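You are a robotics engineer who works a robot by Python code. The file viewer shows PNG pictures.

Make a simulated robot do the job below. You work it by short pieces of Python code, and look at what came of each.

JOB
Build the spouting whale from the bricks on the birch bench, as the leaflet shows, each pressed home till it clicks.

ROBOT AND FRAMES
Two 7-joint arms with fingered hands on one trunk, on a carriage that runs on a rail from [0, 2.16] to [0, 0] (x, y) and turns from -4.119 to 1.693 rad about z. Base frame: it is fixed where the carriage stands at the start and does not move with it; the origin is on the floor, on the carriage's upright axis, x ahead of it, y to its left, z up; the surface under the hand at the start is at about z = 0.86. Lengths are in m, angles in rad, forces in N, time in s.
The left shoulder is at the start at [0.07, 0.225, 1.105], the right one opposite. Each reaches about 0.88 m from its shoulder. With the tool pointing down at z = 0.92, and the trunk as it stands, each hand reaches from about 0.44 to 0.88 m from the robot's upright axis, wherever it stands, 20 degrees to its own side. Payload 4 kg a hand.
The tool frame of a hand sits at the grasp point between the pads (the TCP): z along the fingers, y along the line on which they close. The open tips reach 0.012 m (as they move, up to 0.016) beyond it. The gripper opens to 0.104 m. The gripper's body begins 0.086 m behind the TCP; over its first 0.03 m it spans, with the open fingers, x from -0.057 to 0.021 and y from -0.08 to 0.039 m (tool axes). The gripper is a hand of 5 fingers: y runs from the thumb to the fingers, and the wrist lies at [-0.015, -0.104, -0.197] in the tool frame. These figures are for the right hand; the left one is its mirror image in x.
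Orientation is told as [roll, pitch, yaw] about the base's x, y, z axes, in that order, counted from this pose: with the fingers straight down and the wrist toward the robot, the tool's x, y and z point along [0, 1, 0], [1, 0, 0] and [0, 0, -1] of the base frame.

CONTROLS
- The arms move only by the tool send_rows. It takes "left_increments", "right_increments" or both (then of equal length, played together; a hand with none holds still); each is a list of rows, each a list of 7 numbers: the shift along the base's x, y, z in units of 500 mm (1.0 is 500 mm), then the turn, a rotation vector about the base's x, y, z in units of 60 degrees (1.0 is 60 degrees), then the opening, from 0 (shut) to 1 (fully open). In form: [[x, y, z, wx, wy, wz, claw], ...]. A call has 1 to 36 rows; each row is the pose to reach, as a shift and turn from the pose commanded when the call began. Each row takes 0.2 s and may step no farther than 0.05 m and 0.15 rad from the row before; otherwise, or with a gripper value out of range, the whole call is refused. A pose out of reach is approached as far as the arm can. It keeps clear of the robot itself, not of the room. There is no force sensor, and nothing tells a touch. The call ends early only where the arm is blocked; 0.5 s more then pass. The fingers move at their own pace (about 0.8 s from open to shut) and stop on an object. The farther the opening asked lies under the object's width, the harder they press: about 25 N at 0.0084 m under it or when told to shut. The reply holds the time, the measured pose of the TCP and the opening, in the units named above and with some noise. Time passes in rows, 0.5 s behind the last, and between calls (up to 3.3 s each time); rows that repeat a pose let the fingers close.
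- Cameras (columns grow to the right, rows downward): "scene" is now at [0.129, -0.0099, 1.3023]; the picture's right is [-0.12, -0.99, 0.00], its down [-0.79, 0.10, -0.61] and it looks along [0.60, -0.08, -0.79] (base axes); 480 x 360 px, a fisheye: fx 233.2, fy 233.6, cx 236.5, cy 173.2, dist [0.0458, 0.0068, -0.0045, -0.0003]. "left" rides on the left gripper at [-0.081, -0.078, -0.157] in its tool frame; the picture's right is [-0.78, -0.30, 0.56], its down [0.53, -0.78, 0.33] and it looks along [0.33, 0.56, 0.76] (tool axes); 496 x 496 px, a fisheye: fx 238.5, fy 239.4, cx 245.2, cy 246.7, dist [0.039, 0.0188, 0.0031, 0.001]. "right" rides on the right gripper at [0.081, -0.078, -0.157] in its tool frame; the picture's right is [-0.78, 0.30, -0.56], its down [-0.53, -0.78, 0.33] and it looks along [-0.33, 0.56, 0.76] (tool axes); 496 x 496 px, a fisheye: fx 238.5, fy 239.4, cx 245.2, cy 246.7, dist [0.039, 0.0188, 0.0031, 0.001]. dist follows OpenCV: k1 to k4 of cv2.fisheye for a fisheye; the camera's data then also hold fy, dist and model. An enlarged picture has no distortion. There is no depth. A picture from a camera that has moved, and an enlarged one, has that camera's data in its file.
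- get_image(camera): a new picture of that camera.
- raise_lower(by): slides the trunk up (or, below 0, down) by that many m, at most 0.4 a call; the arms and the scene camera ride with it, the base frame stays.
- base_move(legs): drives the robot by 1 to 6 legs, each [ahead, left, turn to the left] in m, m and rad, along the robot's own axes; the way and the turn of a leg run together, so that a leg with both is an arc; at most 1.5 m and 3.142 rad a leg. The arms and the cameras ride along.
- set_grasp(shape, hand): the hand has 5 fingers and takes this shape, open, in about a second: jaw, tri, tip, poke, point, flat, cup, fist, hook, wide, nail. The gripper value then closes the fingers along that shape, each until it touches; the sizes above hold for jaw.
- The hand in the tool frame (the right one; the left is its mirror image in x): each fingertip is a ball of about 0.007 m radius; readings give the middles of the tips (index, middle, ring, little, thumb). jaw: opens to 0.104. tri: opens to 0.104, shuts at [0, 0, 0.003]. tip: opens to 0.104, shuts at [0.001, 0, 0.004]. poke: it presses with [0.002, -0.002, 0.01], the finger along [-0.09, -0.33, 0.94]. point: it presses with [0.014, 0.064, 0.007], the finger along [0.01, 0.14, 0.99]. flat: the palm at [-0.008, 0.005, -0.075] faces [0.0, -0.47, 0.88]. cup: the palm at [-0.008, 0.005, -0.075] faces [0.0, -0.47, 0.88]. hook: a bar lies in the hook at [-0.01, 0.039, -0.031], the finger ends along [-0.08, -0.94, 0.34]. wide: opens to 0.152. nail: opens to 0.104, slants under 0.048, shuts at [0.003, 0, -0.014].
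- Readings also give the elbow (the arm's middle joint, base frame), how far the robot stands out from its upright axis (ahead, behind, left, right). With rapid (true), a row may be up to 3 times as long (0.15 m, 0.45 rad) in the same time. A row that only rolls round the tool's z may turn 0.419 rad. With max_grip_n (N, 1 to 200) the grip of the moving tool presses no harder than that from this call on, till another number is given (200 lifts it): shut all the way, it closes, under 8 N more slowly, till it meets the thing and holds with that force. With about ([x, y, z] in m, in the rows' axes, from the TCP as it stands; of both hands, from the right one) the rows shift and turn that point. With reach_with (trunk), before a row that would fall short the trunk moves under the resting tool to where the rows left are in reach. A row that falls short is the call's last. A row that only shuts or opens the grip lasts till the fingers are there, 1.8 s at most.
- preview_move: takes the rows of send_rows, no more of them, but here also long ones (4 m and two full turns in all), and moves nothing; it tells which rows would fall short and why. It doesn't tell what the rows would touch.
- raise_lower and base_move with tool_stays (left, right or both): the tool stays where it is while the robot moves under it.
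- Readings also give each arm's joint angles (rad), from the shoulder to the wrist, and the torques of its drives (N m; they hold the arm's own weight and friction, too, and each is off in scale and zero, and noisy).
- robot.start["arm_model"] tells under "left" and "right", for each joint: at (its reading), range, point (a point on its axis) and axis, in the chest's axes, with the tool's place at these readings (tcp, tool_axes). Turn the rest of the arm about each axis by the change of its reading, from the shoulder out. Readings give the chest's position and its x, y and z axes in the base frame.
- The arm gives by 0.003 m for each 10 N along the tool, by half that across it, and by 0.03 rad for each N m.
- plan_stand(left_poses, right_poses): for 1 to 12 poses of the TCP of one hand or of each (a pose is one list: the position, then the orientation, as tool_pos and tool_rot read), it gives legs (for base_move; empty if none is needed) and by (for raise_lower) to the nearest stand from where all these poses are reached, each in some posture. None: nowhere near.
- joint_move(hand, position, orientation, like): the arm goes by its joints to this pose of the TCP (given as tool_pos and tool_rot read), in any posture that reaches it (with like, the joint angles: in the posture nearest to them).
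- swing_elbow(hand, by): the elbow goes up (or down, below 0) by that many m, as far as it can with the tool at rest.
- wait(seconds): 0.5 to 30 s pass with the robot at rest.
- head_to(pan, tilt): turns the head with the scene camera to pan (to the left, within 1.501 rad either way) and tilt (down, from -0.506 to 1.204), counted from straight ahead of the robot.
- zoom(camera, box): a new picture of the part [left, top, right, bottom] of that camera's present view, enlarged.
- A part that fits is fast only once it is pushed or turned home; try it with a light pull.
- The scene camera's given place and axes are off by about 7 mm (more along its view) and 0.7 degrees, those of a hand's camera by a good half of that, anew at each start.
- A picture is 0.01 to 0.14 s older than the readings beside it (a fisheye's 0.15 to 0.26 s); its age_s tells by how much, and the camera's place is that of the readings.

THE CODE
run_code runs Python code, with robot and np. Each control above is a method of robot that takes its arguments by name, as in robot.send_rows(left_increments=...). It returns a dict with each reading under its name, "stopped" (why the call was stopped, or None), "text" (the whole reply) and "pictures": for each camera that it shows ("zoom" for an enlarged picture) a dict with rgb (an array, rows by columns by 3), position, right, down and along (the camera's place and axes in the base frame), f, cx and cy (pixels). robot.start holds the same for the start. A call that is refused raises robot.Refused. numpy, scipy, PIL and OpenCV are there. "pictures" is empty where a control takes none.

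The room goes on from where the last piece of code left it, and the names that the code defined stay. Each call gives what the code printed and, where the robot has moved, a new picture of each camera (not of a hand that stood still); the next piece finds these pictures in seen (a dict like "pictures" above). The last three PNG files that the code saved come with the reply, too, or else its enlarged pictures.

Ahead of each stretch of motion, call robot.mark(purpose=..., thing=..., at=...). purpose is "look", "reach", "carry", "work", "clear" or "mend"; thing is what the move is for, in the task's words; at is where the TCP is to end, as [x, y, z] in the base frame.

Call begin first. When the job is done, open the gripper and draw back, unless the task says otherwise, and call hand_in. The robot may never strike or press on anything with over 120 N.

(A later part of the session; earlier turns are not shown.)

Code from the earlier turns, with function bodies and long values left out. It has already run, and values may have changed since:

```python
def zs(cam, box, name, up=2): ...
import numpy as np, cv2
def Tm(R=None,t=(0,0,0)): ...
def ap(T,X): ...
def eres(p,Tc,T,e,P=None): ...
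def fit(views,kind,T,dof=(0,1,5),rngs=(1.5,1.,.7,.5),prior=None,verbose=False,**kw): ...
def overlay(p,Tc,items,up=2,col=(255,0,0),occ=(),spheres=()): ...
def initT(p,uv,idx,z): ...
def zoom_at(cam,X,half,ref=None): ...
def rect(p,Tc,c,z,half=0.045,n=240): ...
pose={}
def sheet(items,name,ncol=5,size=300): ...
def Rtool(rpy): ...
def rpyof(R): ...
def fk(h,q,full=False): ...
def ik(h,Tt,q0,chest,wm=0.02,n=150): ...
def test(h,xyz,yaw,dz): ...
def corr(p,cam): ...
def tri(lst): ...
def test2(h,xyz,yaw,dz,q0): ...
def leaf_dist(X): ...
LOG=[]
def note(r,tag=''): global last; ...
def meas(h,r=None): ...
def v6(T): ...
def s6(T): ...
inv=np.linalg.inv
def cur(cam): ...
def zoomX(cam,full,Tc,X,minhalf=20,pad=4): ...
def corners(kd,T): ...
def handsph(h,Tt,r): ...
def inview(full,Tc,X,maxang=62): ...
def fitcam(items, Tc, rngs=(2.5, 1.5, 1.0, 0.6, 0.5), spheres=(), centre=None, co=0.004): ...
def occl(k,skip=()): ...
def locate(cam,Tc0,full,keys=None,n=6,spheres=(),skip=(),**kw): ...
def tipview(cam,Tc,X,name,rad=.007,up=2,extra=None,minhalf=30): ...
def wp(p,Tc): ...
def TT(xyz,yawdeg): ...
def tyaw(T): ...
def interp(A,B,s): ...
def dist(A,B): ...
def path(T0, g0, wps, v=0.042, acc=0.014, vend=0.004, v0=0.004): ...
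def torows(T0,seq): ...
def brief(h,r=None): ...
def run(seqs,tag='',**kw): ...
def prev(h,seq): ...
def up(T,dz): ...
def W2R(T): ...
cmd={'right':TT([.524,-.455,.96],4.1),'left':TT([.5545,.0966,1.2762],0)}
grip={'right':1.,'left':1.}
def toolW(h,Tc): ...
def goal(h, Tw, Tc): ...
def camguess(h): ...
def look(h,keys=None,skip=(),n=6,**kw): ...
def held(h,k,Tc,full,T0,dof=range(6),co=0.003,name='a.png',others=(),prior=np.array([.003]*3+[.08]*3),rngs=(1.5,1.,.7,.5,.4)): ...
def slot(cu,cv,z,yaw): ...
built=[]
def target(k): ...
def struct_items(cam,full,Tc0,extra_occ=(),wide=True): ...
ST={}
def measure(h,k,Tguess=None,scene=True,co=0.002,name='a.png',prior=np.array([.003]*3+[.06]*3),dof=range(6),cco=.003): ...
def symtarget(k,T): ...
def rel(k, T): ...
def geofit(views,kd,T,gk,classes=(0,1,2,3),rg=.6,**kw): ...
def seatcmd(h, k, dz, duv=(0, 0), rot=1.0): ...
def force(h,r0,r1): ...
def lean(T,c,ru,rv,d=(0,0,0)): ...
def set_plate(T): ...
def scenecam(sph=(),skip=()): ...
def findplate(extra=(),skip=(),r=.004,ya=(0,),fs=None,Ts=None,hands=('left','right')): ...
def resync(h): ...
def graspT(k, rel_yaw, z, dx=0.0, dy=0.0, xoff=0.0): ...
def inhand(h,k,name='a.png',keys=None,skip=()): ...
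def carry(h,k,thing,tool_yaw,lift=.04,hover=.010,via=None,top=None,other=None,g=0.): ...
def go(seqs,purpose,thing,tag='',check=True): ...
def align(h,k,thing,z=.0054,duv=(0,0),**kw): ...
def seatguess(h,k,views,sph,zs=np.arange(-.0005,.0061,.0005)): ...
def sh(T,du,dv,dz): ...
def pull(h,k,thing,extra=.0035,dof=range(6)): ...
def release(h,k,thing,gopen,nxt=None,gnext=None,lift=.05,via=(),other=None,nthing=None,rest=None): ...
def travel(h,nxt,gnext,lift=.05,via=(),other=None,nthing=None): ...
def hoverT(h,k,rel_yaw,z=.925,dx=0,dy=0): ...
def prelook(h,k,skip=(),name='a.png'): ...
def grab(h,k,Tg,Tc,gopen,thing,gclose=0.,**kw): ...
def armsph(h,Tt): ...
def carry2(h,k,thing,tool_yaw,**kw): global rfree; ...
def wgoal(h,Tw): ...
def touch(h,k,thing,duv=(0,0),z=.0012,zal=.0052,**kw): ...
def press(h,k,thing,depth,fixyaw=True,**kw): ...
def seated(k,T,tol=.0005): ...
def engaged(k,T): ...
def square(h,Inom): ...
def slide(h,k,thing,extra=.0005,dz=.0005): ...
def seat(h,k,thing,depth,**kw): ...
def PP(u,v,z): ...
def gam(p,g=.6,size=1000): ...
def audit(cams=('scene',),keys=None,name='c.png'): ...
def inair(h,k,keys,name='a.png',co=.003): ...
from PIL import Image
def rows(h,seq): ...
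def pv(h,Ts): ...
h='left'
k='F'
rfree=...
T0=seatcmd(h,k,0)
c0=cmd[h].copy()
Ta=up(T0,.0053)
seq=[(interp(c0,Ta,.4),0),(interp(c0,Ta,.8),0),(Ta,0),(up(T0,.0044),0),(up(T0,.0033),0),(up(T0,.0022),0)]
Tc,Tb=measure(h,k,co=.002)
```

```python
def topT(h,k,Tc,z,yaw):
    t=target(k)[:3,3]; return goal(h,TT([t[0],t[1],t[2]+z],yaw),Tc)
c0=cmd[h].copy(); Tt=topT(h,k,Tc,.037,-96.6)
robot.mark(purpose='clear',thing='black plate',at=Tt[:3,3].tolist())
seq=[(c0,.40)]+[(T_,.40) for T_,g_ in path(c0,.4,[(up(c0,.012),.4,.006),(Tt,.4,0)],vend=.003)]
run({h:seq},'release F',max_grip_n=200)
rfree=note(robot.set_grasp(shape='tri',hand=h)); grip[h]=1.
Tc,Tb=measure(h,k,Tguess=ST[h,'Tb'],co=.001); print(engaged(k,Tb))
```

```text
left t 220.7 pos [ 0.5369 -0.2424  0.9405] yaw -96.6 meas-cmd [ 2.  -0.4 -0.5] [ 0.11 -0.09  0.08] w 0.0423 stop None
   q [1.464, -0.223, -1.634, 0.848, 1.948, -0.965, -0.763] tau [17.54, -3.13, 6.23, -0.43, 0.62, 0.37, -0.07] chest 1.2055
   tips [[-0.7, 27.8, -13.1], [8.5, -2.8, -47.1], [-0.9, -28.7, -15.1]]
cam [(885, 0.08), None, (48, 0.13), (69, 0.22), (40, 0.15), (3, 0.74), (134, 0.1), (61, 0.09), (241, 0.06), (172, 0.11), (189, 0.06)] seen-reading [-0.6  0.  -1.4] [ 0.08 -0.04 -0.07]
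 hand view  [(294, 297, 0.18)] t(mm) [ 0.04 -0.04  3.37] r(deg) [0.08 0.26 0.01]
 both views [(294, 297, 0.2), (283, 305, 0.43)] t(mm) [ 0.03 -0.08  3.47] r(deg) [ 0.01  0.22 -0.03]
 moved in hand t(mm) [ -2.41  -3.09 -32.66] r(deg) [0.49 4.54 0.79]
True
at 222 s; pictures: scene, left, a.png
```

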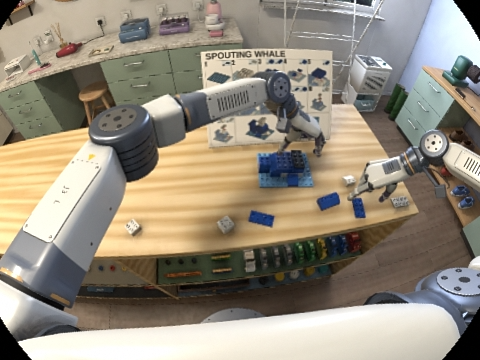

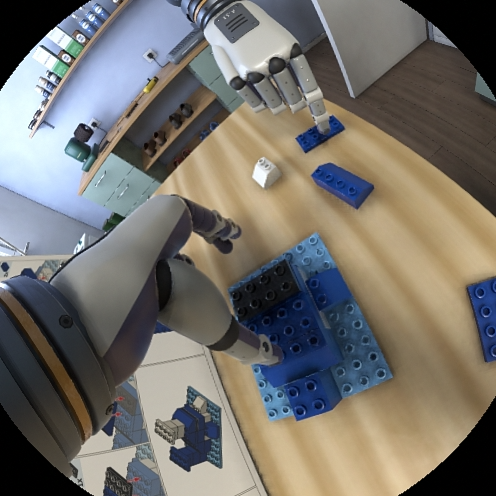

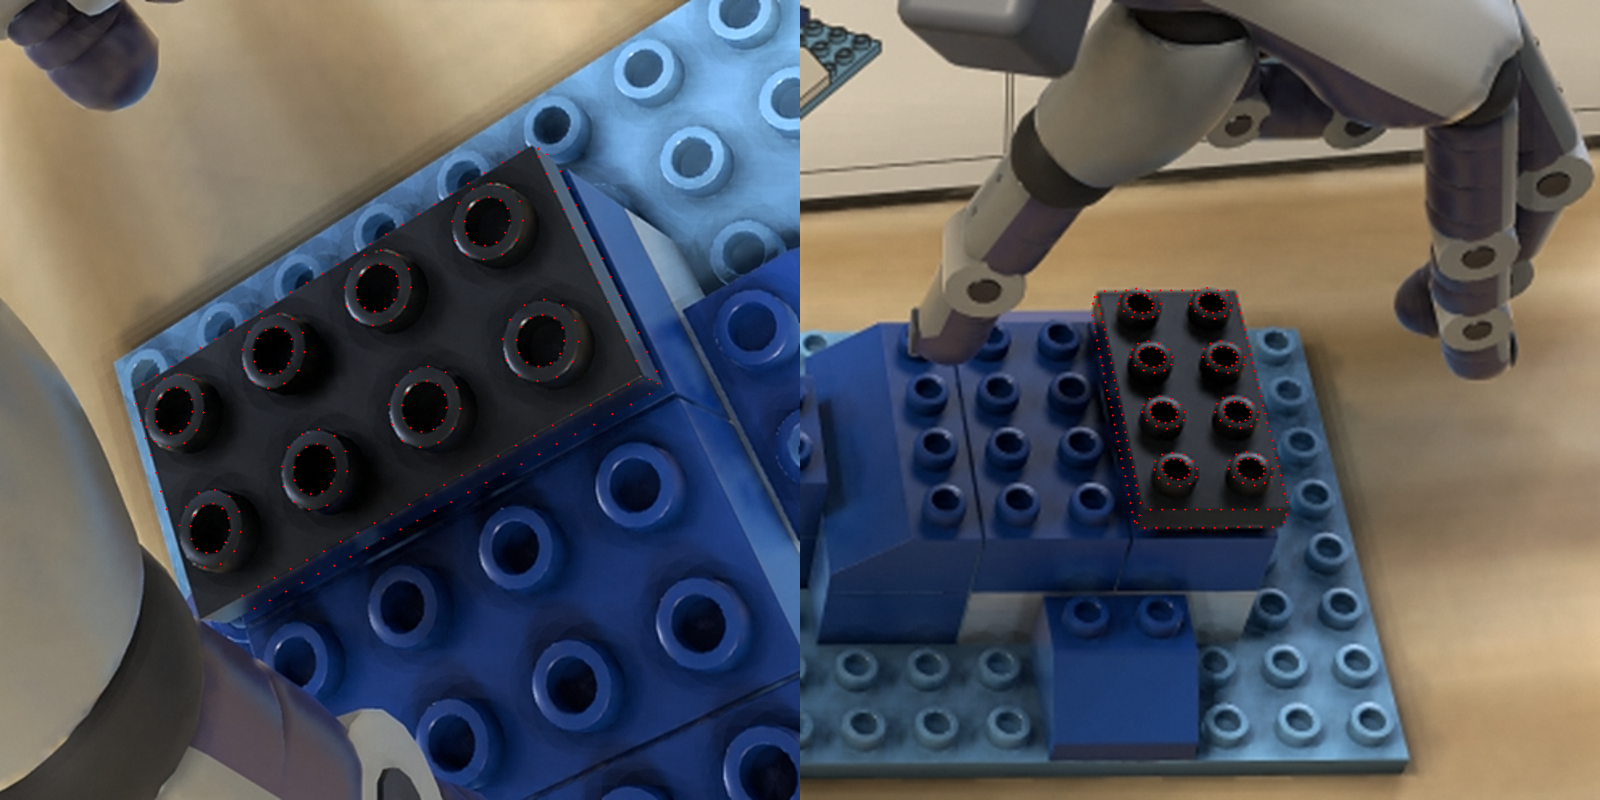

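```python
def toppress(h,k,thing,Tc,yaw,depth=.02,ztip=.0207,zc=.0033,g=0.):
    T0=topT(h,k,Tc,ztip,yaw); ST[h,'T0']=T0; c0=cmd[h].copy(); z0=c0[2,3]-T0[2,3]; za=zc+.005
    robot.mark(purpose='work',thing=thing,at=T0[:3,3].tolist())
    seq=[(interp(c0,up(T0,za),s),g) for s in (.15,.4,.7,1.)]
    n=int(np.ceil((za+depth)/.0048)); seq+=[(up(T0,z),g) for z in list(np.linspace(za,-depth,n+1)[1:])+[-depth]*2]
    run({h:seq},'toppress '+k); print(' force',force(h,rfree,last))
    return measure(h,k,Tguess=up(symtarget(k,ST[h,'Tb']),.0005),co=0.0005)
Tc,Tb=toppress(h,k,'black plate',Tc,-96.6,depth=.02); print(seated(k,Tb))
```

```text
left t 224.7 pos [ 0.5344 -0.2411  0.9145] yaw -96.5 meas-cmd [-0.   0.   8.9] [ 0.85 -0.43  0.07] w 0.0614 stop None
   q [1.417, -0.239, -1.642, 0.819, 1.916, -0.949, -0.785] tau [10.1, -3.18, 0.77, 0.39, -0.09, 0.14, -0.11] chest 1.2065
   tips [[-7.7, 48.4, 6.7], [9.4, 20.6, 3.7], [1.7, -39.5, 2.3]]
 force [ 0.   4.3 15.8]
cam [(812, 0.22), None, (48, 0.24), (69, 0.07), (39, 0.1), None, (135, 0.15), (55, 0.22), (175, 0.08), (193, 0.2), (186, 0.14)] seen-reading [ 0.4  0.1 -0.3] [-0.54 -0.03 -0.25]
 hand view  [(181, 229, 0.86)] t(mm) [0.57 0.04 1.66] r(deg) [ 0.92 -5.21  1.15]
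 both views [(176, 215, 0.86), (148, 284, 0.97)] t(mm) [0.96 0.42 1.35] r(deg) [ 1.74 -5.72  1.11]
 moved in hand t(mm) [ 1.98 -2.1  22.59] r(deg) [-6.   -1.21  1.3 ]
 corner heights [ 2.   -1.15  3.86  0.71]
False
at 230 s; pictures: scene, left, a.png
```

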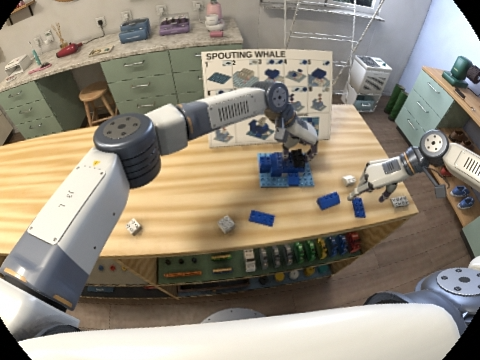

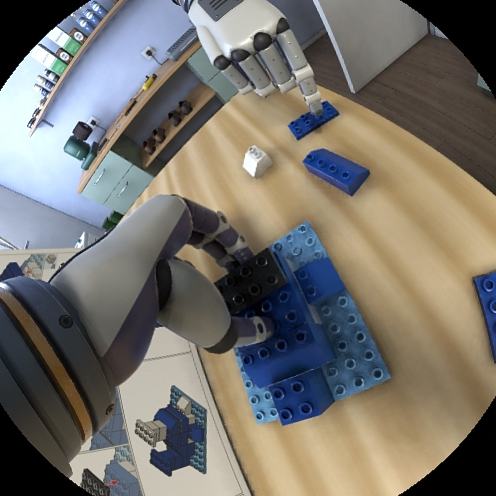

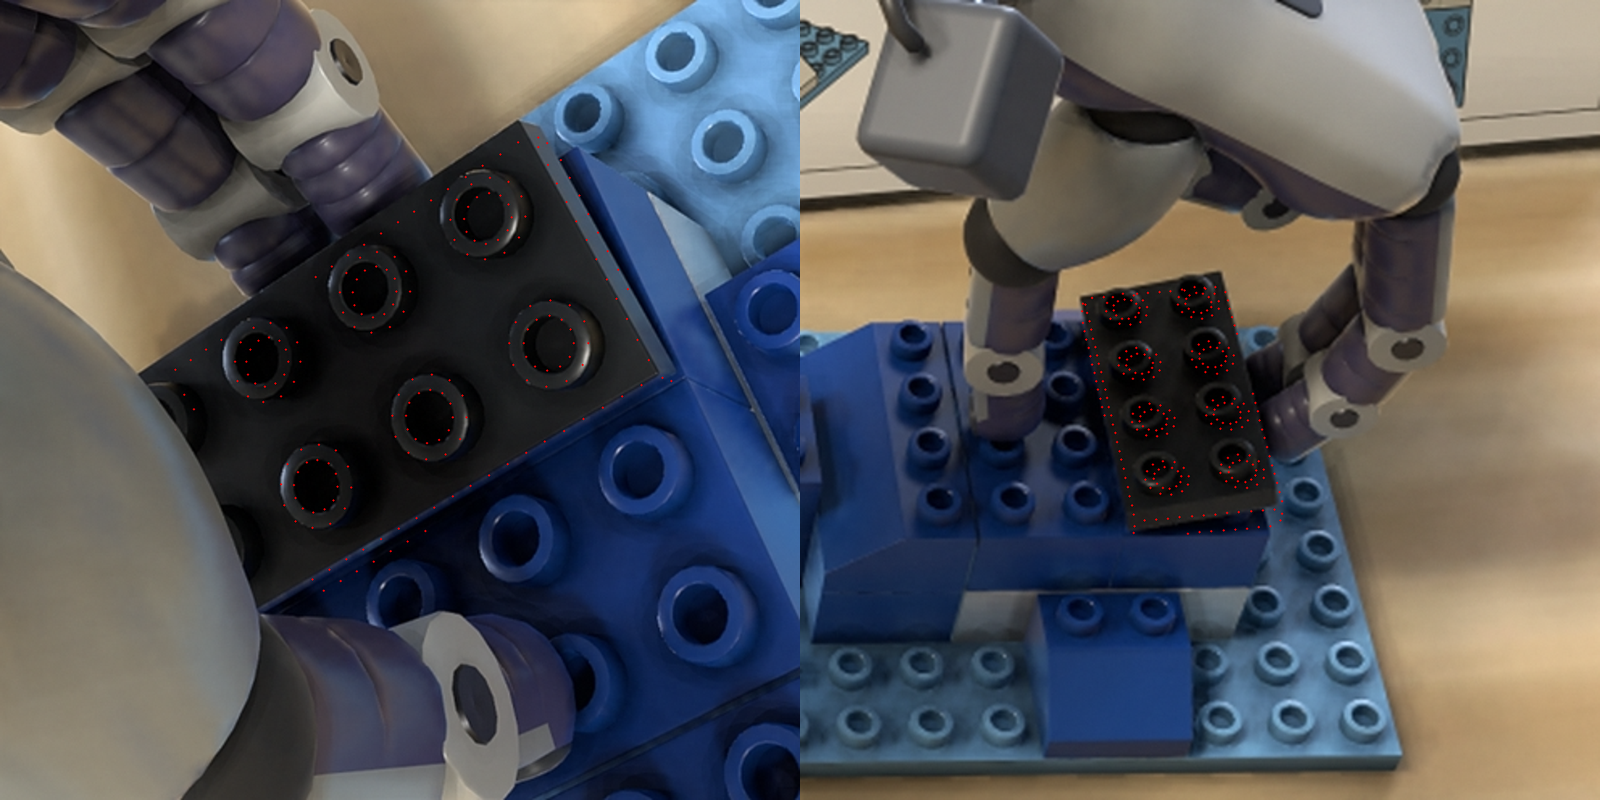

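```python
r=robot.preview_move(left_increments=[[0,0,0,0,0,0,0.]]); print(r['text'])
print(LOG[-1][0]); print(LOG[-1][1]['text'])
zs('scene',[270,135,330,195],'b.png')
z=robot.zoom(camera='right',box=[300,170,400,270]); Image.fromarray(z['pictures']['zoom']['rgb']).resize((900,900)).save('c.png')
import dis; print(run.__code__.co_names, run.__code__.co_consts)
```

```text
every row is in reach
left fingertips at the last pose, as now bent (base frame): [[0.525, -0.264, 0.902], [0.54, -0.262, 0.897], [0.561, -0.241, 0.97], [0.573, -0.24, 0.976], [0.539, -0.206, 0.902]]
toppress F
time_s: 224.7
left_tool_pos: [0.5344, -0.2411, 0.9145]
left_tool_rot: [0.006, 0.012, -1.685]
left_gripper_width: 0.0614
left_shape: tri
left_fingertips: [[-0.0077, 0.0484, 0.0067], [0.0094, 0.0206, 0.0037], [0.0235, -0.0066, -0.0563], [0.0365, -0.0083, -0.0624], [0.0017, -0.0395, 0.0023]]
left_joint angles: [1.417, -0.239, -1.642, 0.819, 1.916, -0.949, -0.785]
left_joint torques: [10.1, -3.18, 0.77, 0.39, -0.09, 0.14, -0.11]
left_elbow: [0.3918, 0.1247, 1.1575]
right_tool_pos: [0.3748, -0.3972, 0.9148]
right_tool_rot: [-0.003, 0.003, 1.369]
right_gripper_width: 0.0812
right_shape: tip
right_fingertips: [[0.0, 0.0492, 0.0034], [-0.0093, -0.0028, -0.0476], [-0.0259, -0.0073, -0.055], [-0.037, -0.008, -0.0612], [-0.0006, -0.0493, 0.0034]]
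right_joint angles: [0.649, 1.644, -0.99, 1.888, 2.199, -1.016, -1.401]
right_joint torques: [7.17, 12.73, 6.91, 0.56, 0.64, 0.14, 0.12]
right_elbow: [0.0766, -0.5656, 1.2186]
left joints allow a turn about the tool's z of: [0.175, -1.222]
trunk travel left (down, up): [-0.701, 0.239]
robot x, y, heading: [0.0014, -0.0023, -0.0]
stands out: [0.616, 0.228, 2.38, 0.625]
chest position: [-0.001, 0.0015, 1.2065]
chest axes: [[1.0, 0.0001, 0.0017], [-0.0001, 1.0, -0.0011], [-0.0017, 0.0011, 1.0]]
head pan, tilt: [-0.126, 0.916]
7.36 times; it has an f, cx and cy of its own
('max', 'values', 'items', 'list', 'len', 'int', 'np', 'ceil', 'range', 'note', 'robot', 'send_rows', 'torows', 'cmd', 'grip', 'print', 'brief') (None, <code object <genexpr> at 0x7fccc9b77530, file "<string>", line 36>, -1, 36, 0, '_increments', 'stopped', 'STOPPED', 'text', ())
at 232 s; pictures: scene, b.png, c.png
```

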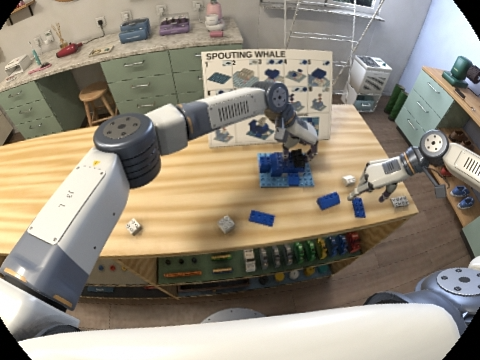

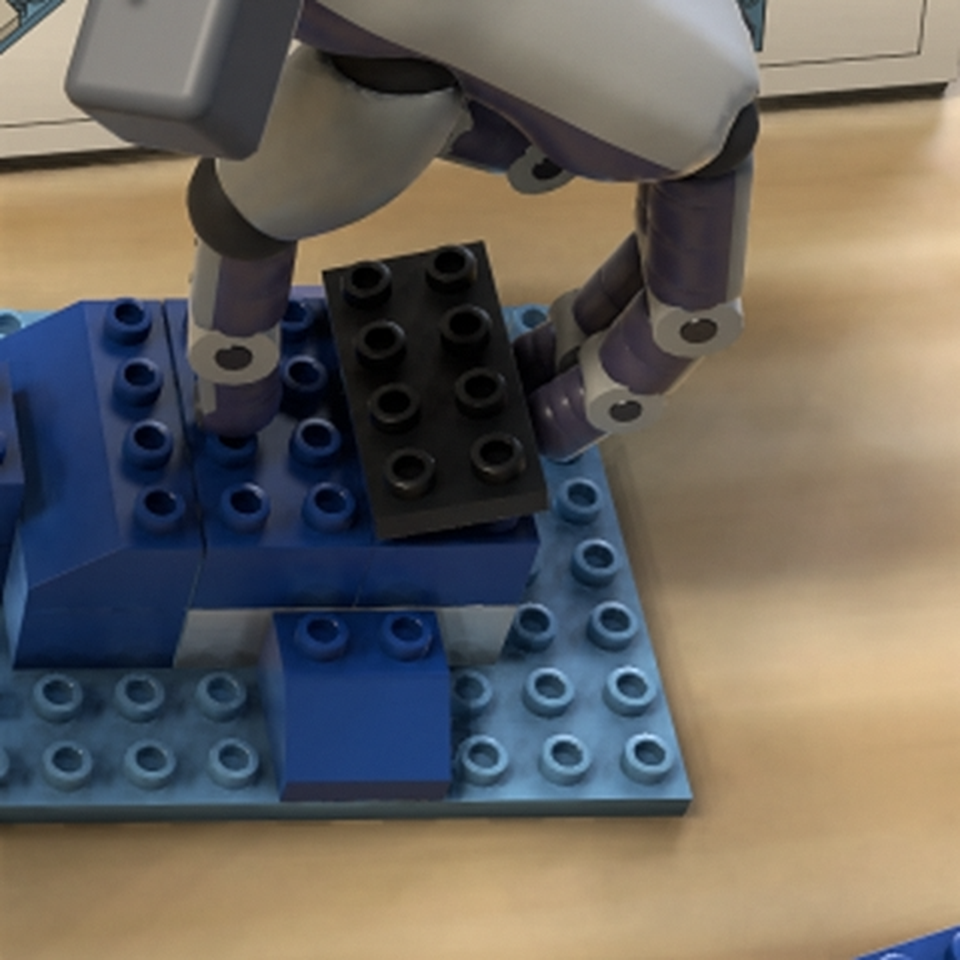

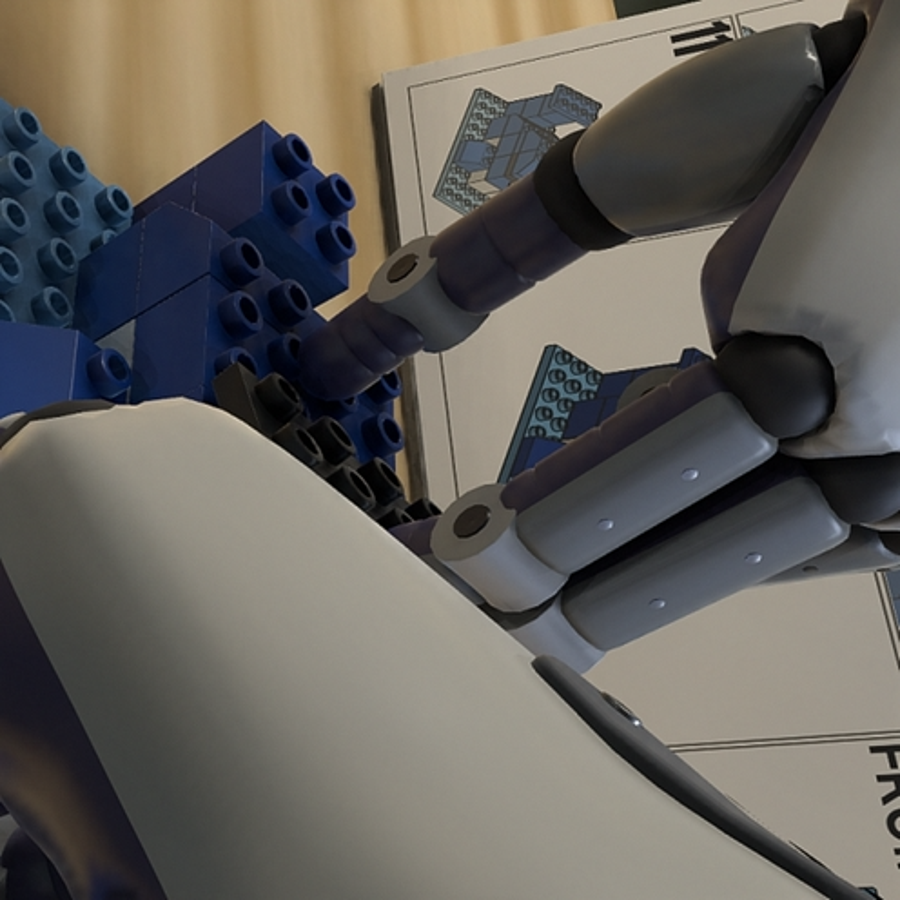

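```python
c0=cmd[h].copy()
robot.mark(purpose='mend',thing='black plate',at=up(c0,.036)[:3,3].tolist())
run({h:[(c0,.58)]},'open',max_grip_n=200)
seq=[(up(c0,z),.58) for z in (.005,.011,.02,.03,.036)]
run({h:seq},'lift off'); rfree=note(robot.wait(seconds=.5))
findplate(r=.005,ya=(-1,0,1))
Tc,Tb=measure(h,k,Tguess=up(symtarget(k,ST[h,'Tb']),.0035),co=.002); print(engaged(k,Tb))
```

```text
left t 233.7 pos [ 0.5344 -0.2433  0.9147] yaw -96.6 meas-cmd [-0.  -2.2  9.1] [ 0.69 -0.3   0.01] w 0.0604 stop None
   q [1.417, -0.237, -1.641, 0.82, 1.916, -0.948, -0.784] tau [9.23, -2.63, 0.85, -0.59, -0.41, -0.57, -0.24] chest 1.2065
   tips [[-8.8, 37.2, 4.0], [8.7, 38.5, 4.1], [1.1, -38.6, 2.4]]
left t 235.2 pos [ 0.5362 -0.2413  0.9425] yaw -96.6 meas-cmd [ 1.8 -0.2  0.9] [-0.03 -0.04  0.01] w 0.0604 stop None
   q [1.457, -0.213, -1.627, 0.866, 1.937, -0.96, -0.759] tau [16.73, -2.87, 5.97, 0.16, 0.43, 0.47, 0.02] chest 1.2098
   tips [[-8.8, 37.2, 4.0], [8.7, 38.5, 4.1], [-0.5, -39.3, 2.7]]
plate moved t(mm) [ 1.41 -0.66  0.  ] r(deg) [0.   0.   0.25] [(930, 957, 0.21)] [ 0.5387 -0.2112  0.858 ] -96.39
cam [(900, 0.09), None, (48, 0.15), (40, 0.19), (93, 0.19), (1, 0.79), (136, 0.14), (63, 0.14), (204, 0.08), (233, 0.11), (179, 0.06)] seen-reading [-0.8  0.5 -1.4] [-0.1   0.03 -0.12]
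 hand view  [(297, 297, 0.15)] t(mm) [-0.58  0.02  5.67] r(deg) [ -0.23 -14.74  -0.02]
 both views [(297, 297, 0.16), (296, 305, 0.41)] t(mm) [-0.54  0.06  5.6 ] r(deg) [ -0.16 -14.79  -0.01]
 moved in hand t(mm) [ -1.74   2.44 -22.2 ] r(deg) [-8.58  1.6  -0.79]
False
at 236 s; pictures: scene, left, a.png
```

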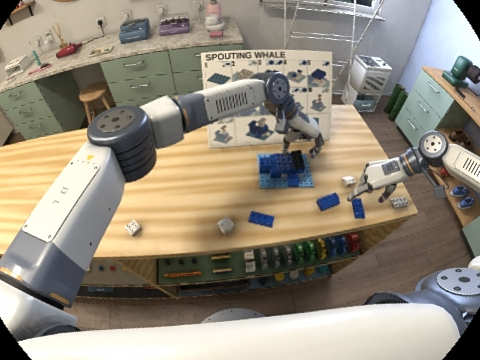

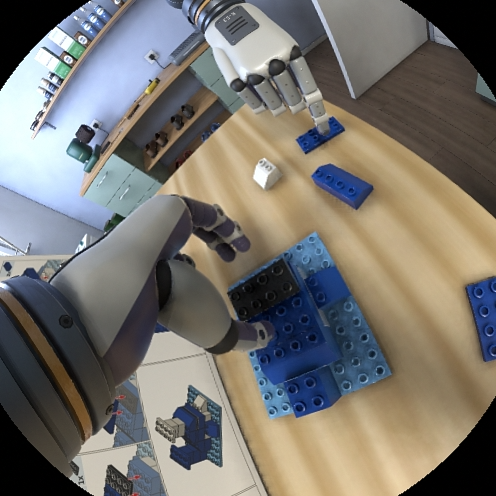

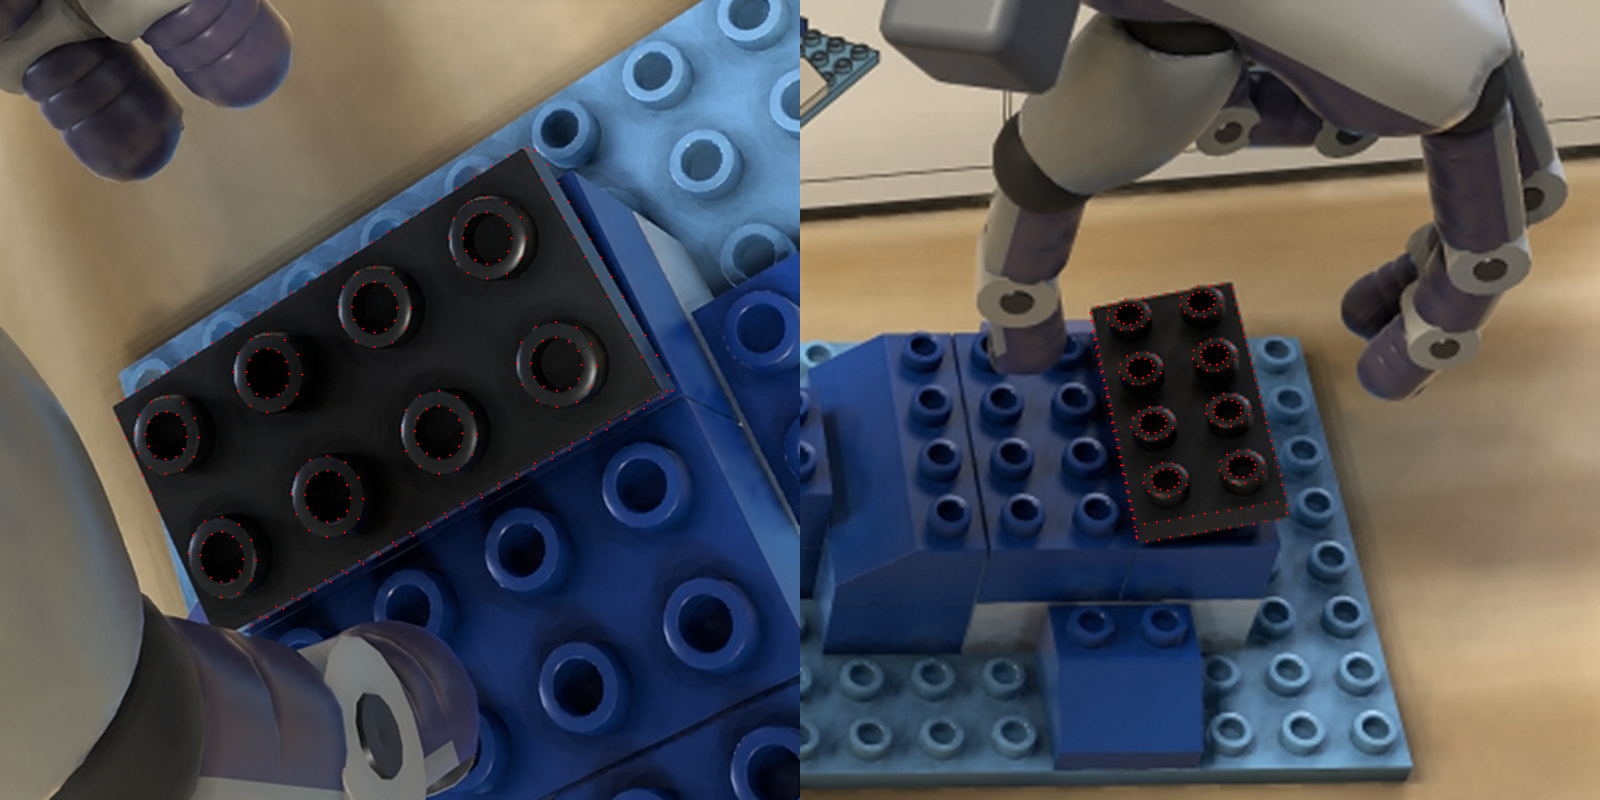

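```python
T0=topT(h,k,Tc,.0207,-96.6); ST[h,'T0']=T0; c0=cmd[h].copy()
robot.mark(purpose='mend',thing='black plate',at=T0[:3,3].tolist())
run({h:[(c0,0.)]},'shut')
if last['left_gripper_width']<.004:
    seq=[(sh(T0,-.0025,0,.0125),0),(sh(T0,-.003,0,.009),0),(sh(T0,-.0022,0,.0068),0),(sh(T0,-.001,0,.0045),0),(sh(T0,0,0,.002),0),(sh(T0,0,0,.0),0)]
    run({h:seq},'level F'); note(robot.wait(seconds=.5)); print(' force',force(h,rfree,last))
    Tc,Tb=measure(h,k,Tguess=up(symtarget(k,ST[h,'Tb']),.0035),co=.002); print(engaged(k,Tb))
```

```text
left t 238.5 pos [ 0.5361 -0.2414  0.942 ] yaw -96.6 meas-cmd [ 1.7 -0.3  0.4] [-0.03 -0.04  0.01] w 0.0 stop None
   q [1.456, -0.213, -1.627, 0.866, 1.937, -0.958, -0.759] tau [17.34, -3.32, 6.39, -0.54, 0.46, 0.47, -0.04] chest 1.2098
   tips [[-8.4, 2.9, 4.7], [8.5, 3.1, 4.5], [-0.3, -5.4, 2.6]]
left t 240.3 pos [ 0.5361 -0.2445  0.9277] yaw -96.7 meas-cmd [ 1.9 -1.3  3.5] [ 0.03 -0.21 -0.16] w 0.0 stop None
   q [1.429, -0.236, -1.63, 0.827, 1.923, -0.955, -0.78] tau [14.45, -3.23, 3.63, 1.02, 0.28, 0.0, -0.07] chest 1.2098
   tips [[-7.7, 0.0, 3.0], [8.9, -0.1, 3.3], [0.5, -0.3, 1.1]]
 force [ 0.9 -1.   4.8]
cam [(827, 0.09), None, (47, 0.16), (40, 0.19), (95, 0.27), (28, 0.14), (134, 0.12), (56, 0.11), (275, 0.08), (241, 0.1), (188, 0.05)] seen-reading [-1.   2.8 -1.1] [-0.07  0.01 -0.41]
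 hand view  [(130, 134, 0.24)] t(mm) [-0.37  0.02  3.39] r(deg) [0.48 0.47 0.23]
 both views [(128, 132, 0.26), (142, 155, 0.5)] t(mm) [-0.12  0.1   3.2 ] r(deg) [0.54 0.3  0.04]
 moved in hand t(mm) [ 0.53 -2.68 11.84] r(deg) [14.78 -0.55  0.35]
True
at 241 s; pictures: scene, left, a.png
```

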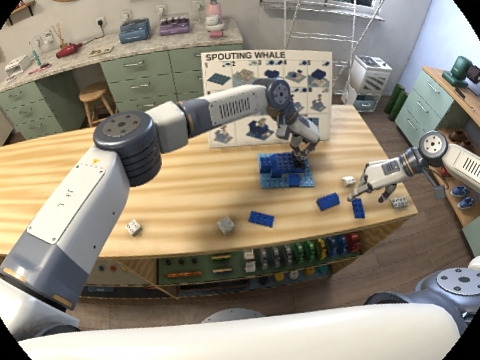

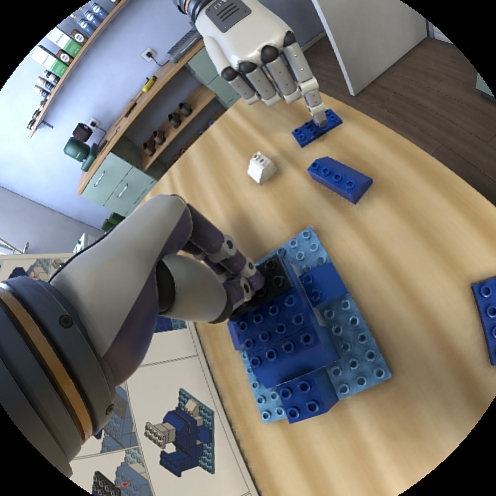

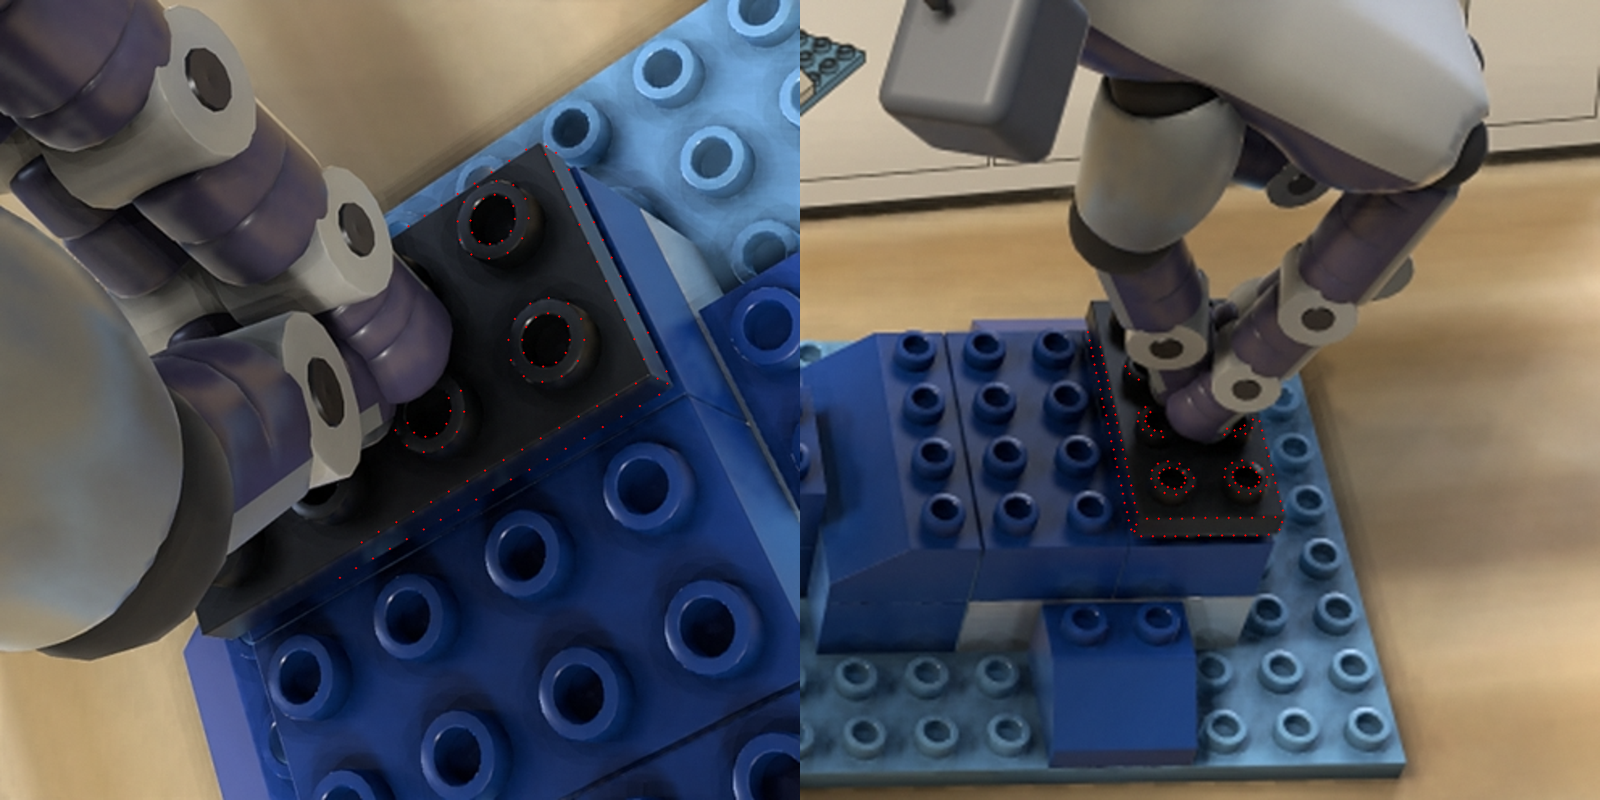

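```python
def push(h,k,thing,depth):
    T0=ST[h,'T0']; z0=cmd[h][2,3]-T0[2,3]; g=grip[h]
    robot.mark(purpose='work',thing=thing,at=T0[:3,3].tolist())
    n=int(np.ceil((z0+depth)/.0048)); seq=[(up(T0,z),g) for z in list(np.linspace(z0,-depth,n+1)[1:])+[-depth]*2]
    run({h:seq},'push '+k); print(' force',force(h,rfree,last))
    return measure(h,k,Tguess=up(symtarget(k,ST[h,'Tb']),.0005),co=0.0005)
Tc,Tb=push(h,k,'black plate',.021); print(seated(k,Tb))
```

```text
left t 242.4 pos [ 0.5359 -0.2435  0.923 ] yaw -96.5 meas-cmd [ 1.7 -0.3 19.8] [-0.75 -0.98 -0.05] w 0.0 stop None
   q [1.412, -0.236, -1.625, 0.819, 1.908, -0.937, -0.792] tau [1.62, -4.31, -5.45, 0.87, -1.03, -1.82, -0.06] chest 1.2098
   tips [[-8.4, -1.1, 3.3], [8.9, 0.2, 1.1], [0.8, -1.3, 0.7]]
 force [ 3.6  2.9 33.3]
cam [(827, 0.09), None, (46, 0.16), (40, 0.19), (95, 0.24), (15, 0.07), (135, 0.15), (55, 0.23), (256, 0.07), (239, 0.09), (189, 0.06)] seen-reading [ 0.6  0.5 -1.3] [-0.11  0.08 -0.38]
 hand view  [(135, 137, 0.21)] t(mm) [-0.45 -0.3   0.33] r(deg) [-0.08  0.48  0.25]
 both views [(130, 132, 0.37), (136, 149, 0.52)] t(mm) [ 0.03 -0.12 -0.19] r(deg) [-0.09  0.01 -0.01]
 moved in hand t(mm) [-2.5   1.02  1.28] r(deg) [ 0.34  1.36 -0.2 ]
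 corner heights [-0.14 -0.13 -0.24 -0.24]
True
at 242 s; pictures: scene, left, a.png
```

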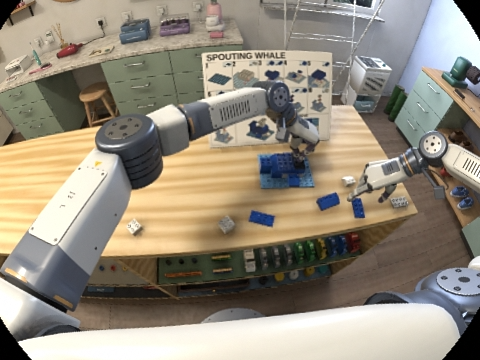

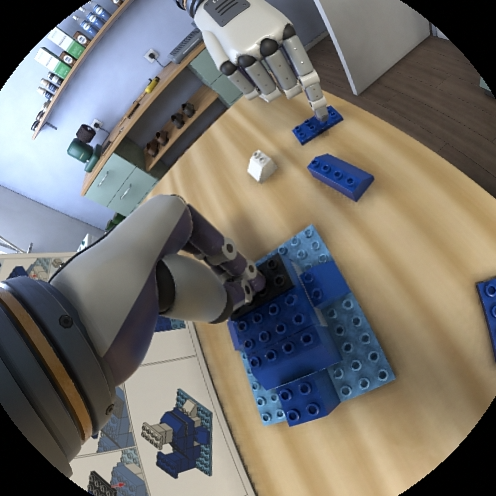

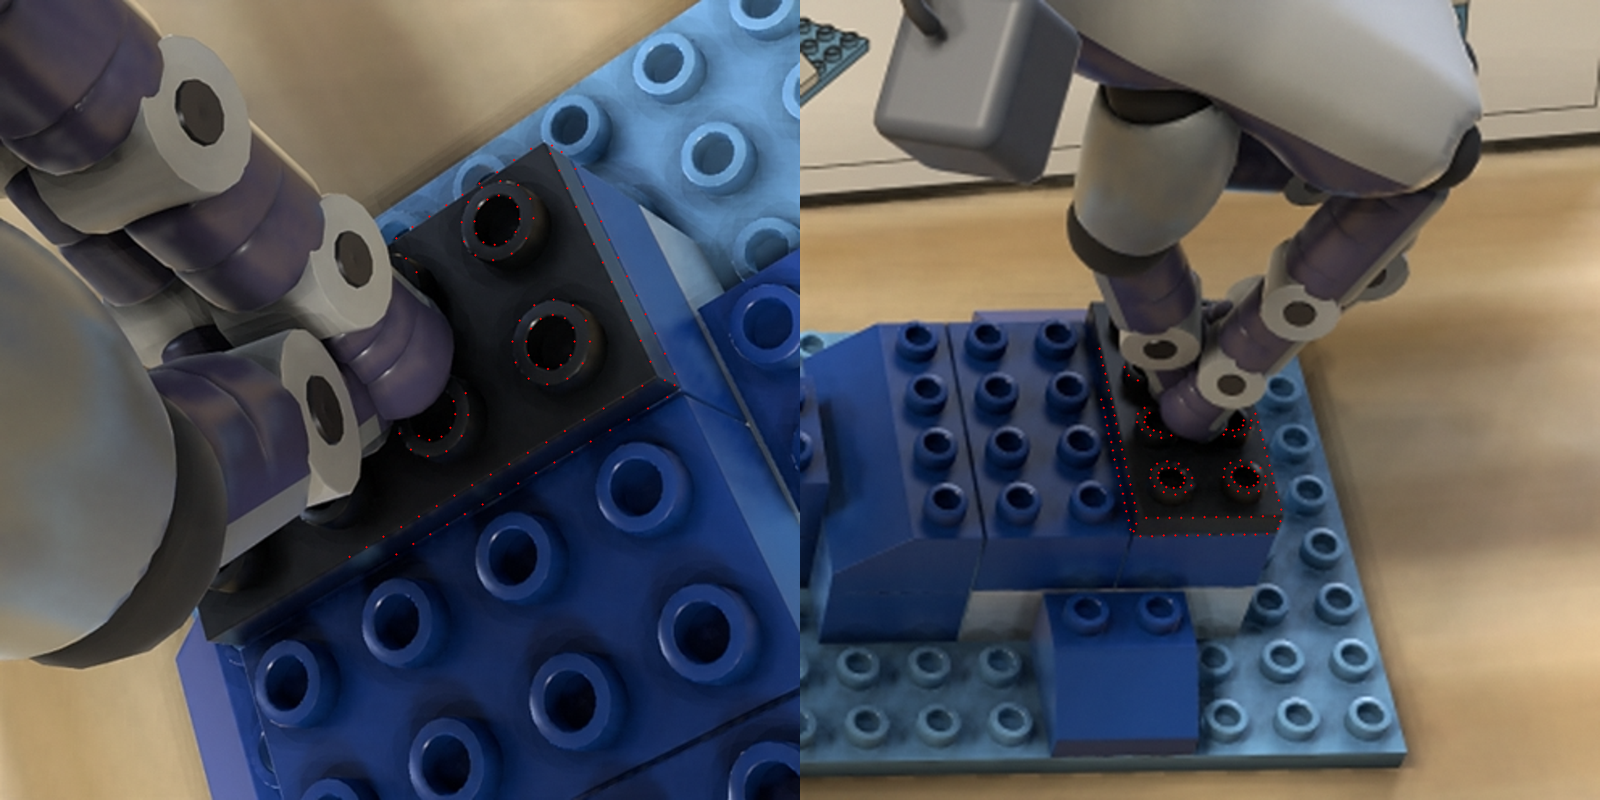

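```python
built.append(k); pose[k]=symtarget(k,ST[h,'Tb'])
c0=cmd[h].copy(); nxt=hoverT(h,'A',-180,z=.925,dy=.002)
robot.mark(purpose='clear',thing='black plate',at=up(c0,.05)[:3,3].tolist())
seq=[(up(c0,z),0.) for z in (.006,.013,.021,.031)]
seq+=path(up(c0,.031),0.,[(up(c0,.065),.1,.03),(nxt,.78,0)],v0=.012,vend=.002)
go({h:seq},'reach','blue slope')
h='right'; k='S'
note(robot.set_grasp(shape='nail',hand=h)); grip[h]=1.
findplate(r=.004,ya=(-1,0,1))
Tc=prelook(h,k)
```

```text
left t 247.3 pos [0.6478 0.3273 0.9277] yaw -51.3 meas-cmd [ 0.8 -1.6  1.4] [-0.21 -0.1  -0.08] w 0.0798 stop None
   q [1.44, 0.939, -1.613, 1.216, 2.011, -0.908, -0.812] tau [16.35, -0.62, 7.07, -0.24, 0.36, 0.45, 0.03] chest 1.2062
   tips [[-8.5, 47.1, 4.1], [7.4, 46.5, 4.6], [0.6, -47.8, 2.6]]
plate moved t(mm) [ 1.83 -2.52  0.  ] r(deg) [0.   0.   0.64] [(923, 942, 0.17)] [ 0.536  -0.2127  0.858 ] -95.75
cam {'S': (307, np.float64(0.04)), 'T': (288, np.float64(0.05)), 'N': (161, np.float64(0.11)), 'L': (293, np.float64(0.05)), 'K': (175, np.float64(0.05))}
  seen-reading [-2.3  1.   0.2] [0.23 0.07 0.08]  seen-cmd [-2.1  1.1 -0.7]
 part S [(307, 309, 0.2)] t(mm) [-0.01 -0.04  0.  ] r(deg) [ 0.    0.   -0.05]
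at 254 s; pictures: scene, right, left, a.png
```

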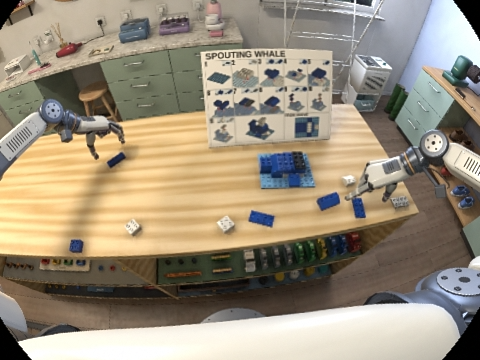

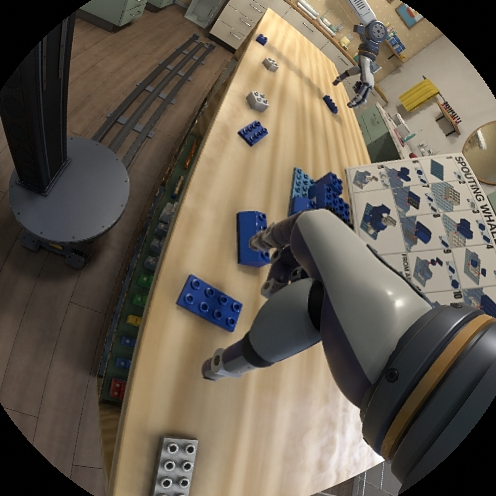

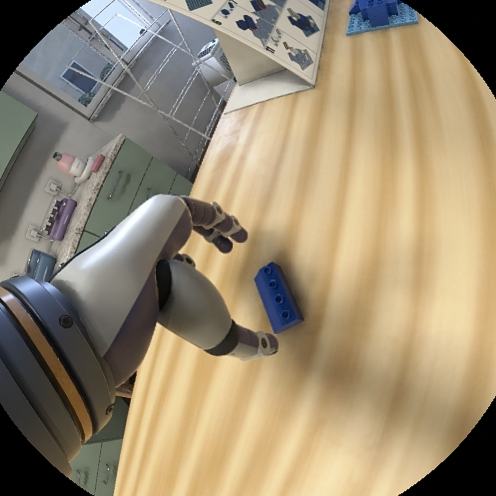

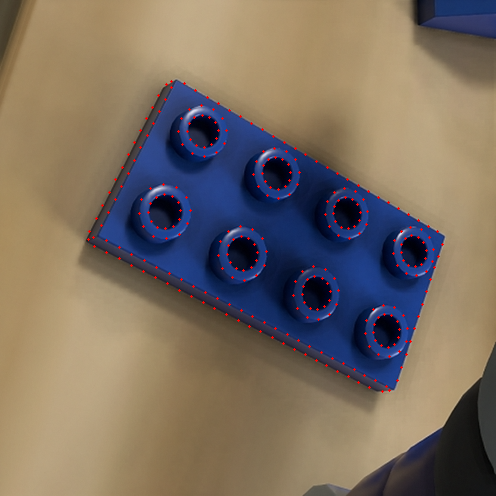

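```python
Tg=graspT(k,90,.012,xoff=0.)@Tm(None,[-.001,0,0])
Tcmd=goal(h,Tg,Tc); c0=cmd[h].copy(); print(Tcmd[:3,3],c0[:3,3])
robot.mark(purpose='reach',thing='blue plate',at=Tcmd[:3,3].tolist())
seq=[(interp(c0,Tcmd,s),.40) for s in (.05,.15,.35,.62,.87,1.)]
r=run({h:seq},'nail down'); rfree=last
Tc,full,items=look(h,keys=['S','T','N','L'])
print(toolW(h,Tc)[:3,3], s6(inv(toolW(h,Tc))@pose[k]))
p=zoomX(h,full,Tc,ap(pose[k],[[-.03,-.035,0],[.03,.035,0],[.03,-.035,.02],[-.03,.035,.02]]),pad=10); Image.fromarray(p['rgb']).resize((900,900)).save('a.png')
```

```text
[ 0.3787 -0.398   0.8707] [ 0.3763 -0.3984  0.9153]
right t 255.4 pos [ 0.3796 -0.3968  0.8709] yaw 78.3 meas-cmd [0.9 1.2 0.2] [-0.02  0.    0.01] w 0.0412 stop None
   q [0.602, 1.58, -1.031, 1.838, 2.168, -0.951, -1.45] tau [7.09, 13.25, 6.8, 0.74, 0.59, 0.2, 0.14] chest 1.2062
   tips [[0.6, 27.8, -13.8], [-9.1, -4.0, -47.2], [0.0, -27.8, -15.2]]
cam {'S': (237, np.float64(0.03)), 'T': (164, np.float64(0.06)), 'N': (89, np.float64(0.12)), 'L': (289, np.float64(0.04))}
  seen-reading [-2.8  0.5  0. ] [0.24 0.05 0.11]  seen-cmd [-1.9  1.7  0.2]
[ 0.3768 -0.3963  0.8709] t(mm) [ 1.05 -0.65 12.92] r(deg) [ -0.16 179.96   0.18]
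at 255 s; pictures: scene, right, a.png
```

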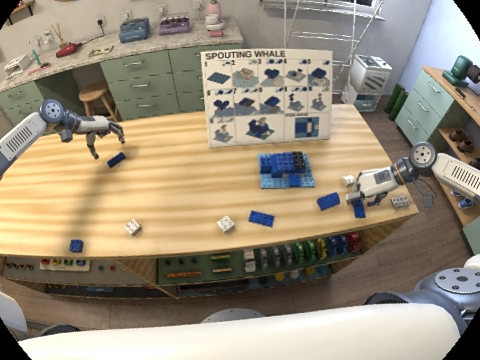

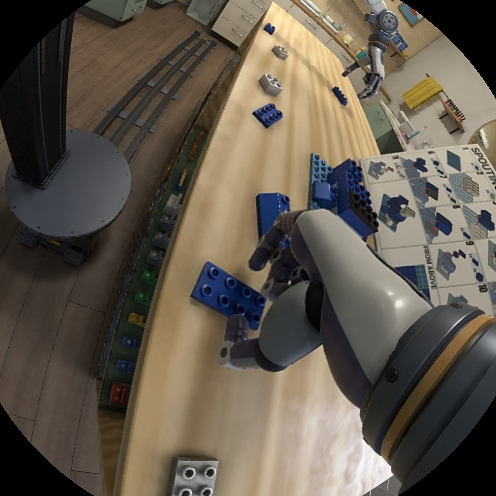

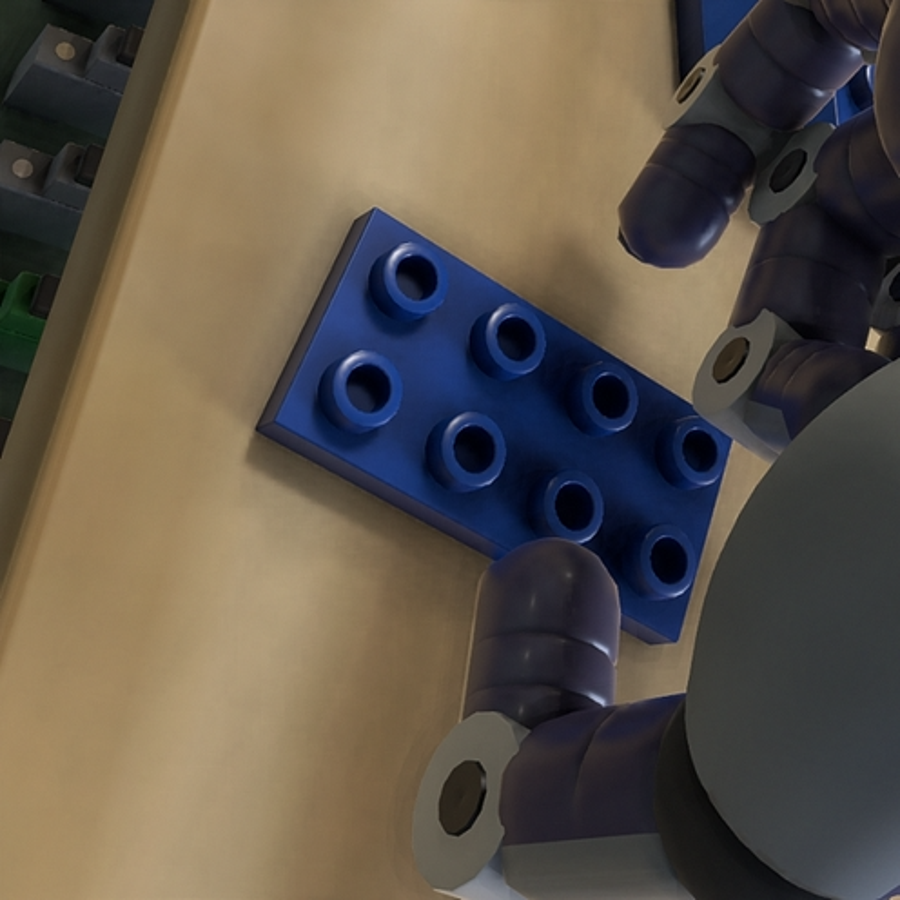

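```python
Tg=graspT(k,90,-.0023,xoff=0.)@Tm(None,[-.001,0,0])
Tcmd=goal(h,Tg,Tc); c0=cmd[h].copy()
robot.mark(purpose='reach',thing='blue plate',at=Tcmd[:3,3].tolist())
seq=[(interp(c0,Tcmd,s),.40) for s in (.35,.75,.95,1.)]+[(Tcmd,0.)]
r=run({h:seq},'nail grab',max_grip_n=5); note(robot.wait(seconds=.5)); print(force(h,rfree,last), last[h+'_fingertips'], last[h+'_gripper_width'])
Tc,full,items=look(h,keys=['T','N','L'],skip=(k,))
T,p=held(h,k,Tc,full,pose[k],name='a.png',co=.003)
print(' in tool',s6(inv(toolW(h,Tc))@T)); ST[h,'inh']=inv(Tc)@T; ST[h,'Tc']=Tc; ST[h,'Tb']=T
```

```text
right t 257.6 pos [ 0.3786 -0.3984  0.8549] yaw 78.3 meas-cmd [ 0.1  0.2 -0.6] [ 0.08 -0.09  0.11] w 0.0269 stop None
   q [0.583, 1.559, -1.045, 1.815, 2.166, -0.929, -1.477] tau [7.37, 12.86, 6.09, 0.53, 0.6, 0.17, 0.05] chest 1.2063
   tips [[1.9, 19.4, -14.8], [-8.5, -2.8, -50.2], [2.4, -22.5, -14.7]]
[ 0.7 -0.2  1.9] [[0.0024, 0.0206, -0.0135], [-0.0091, -0.0033, -0.0537], [-0.0246, -0.0075, -0.0622], [-0.0364, -0.0066, -0.0681], [0.0017, -0.0222, -0.0146]] 0.026
cam {'T': (67, np.float64(0.18)), 'N': (78, np.float64(0.13)), 'L': (292, np.float64(0.06))}
  seen-reading [-1.3  2.2 -1.1] [0.52 0.12 0.21]  seen-cmd [-1.2  2.5 -1.4]
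held S [(198, 212, 0.22)] pos [ 0.3764 -0.397   0.8559] rpy [  0.23   0.01 -11.78]
 in tool t(mm) [ 0.8  -1.09 -1.81] r(deg) [ -0.49 179.97   0.21]
at 258 s; pictures: scene, right, a.png
```

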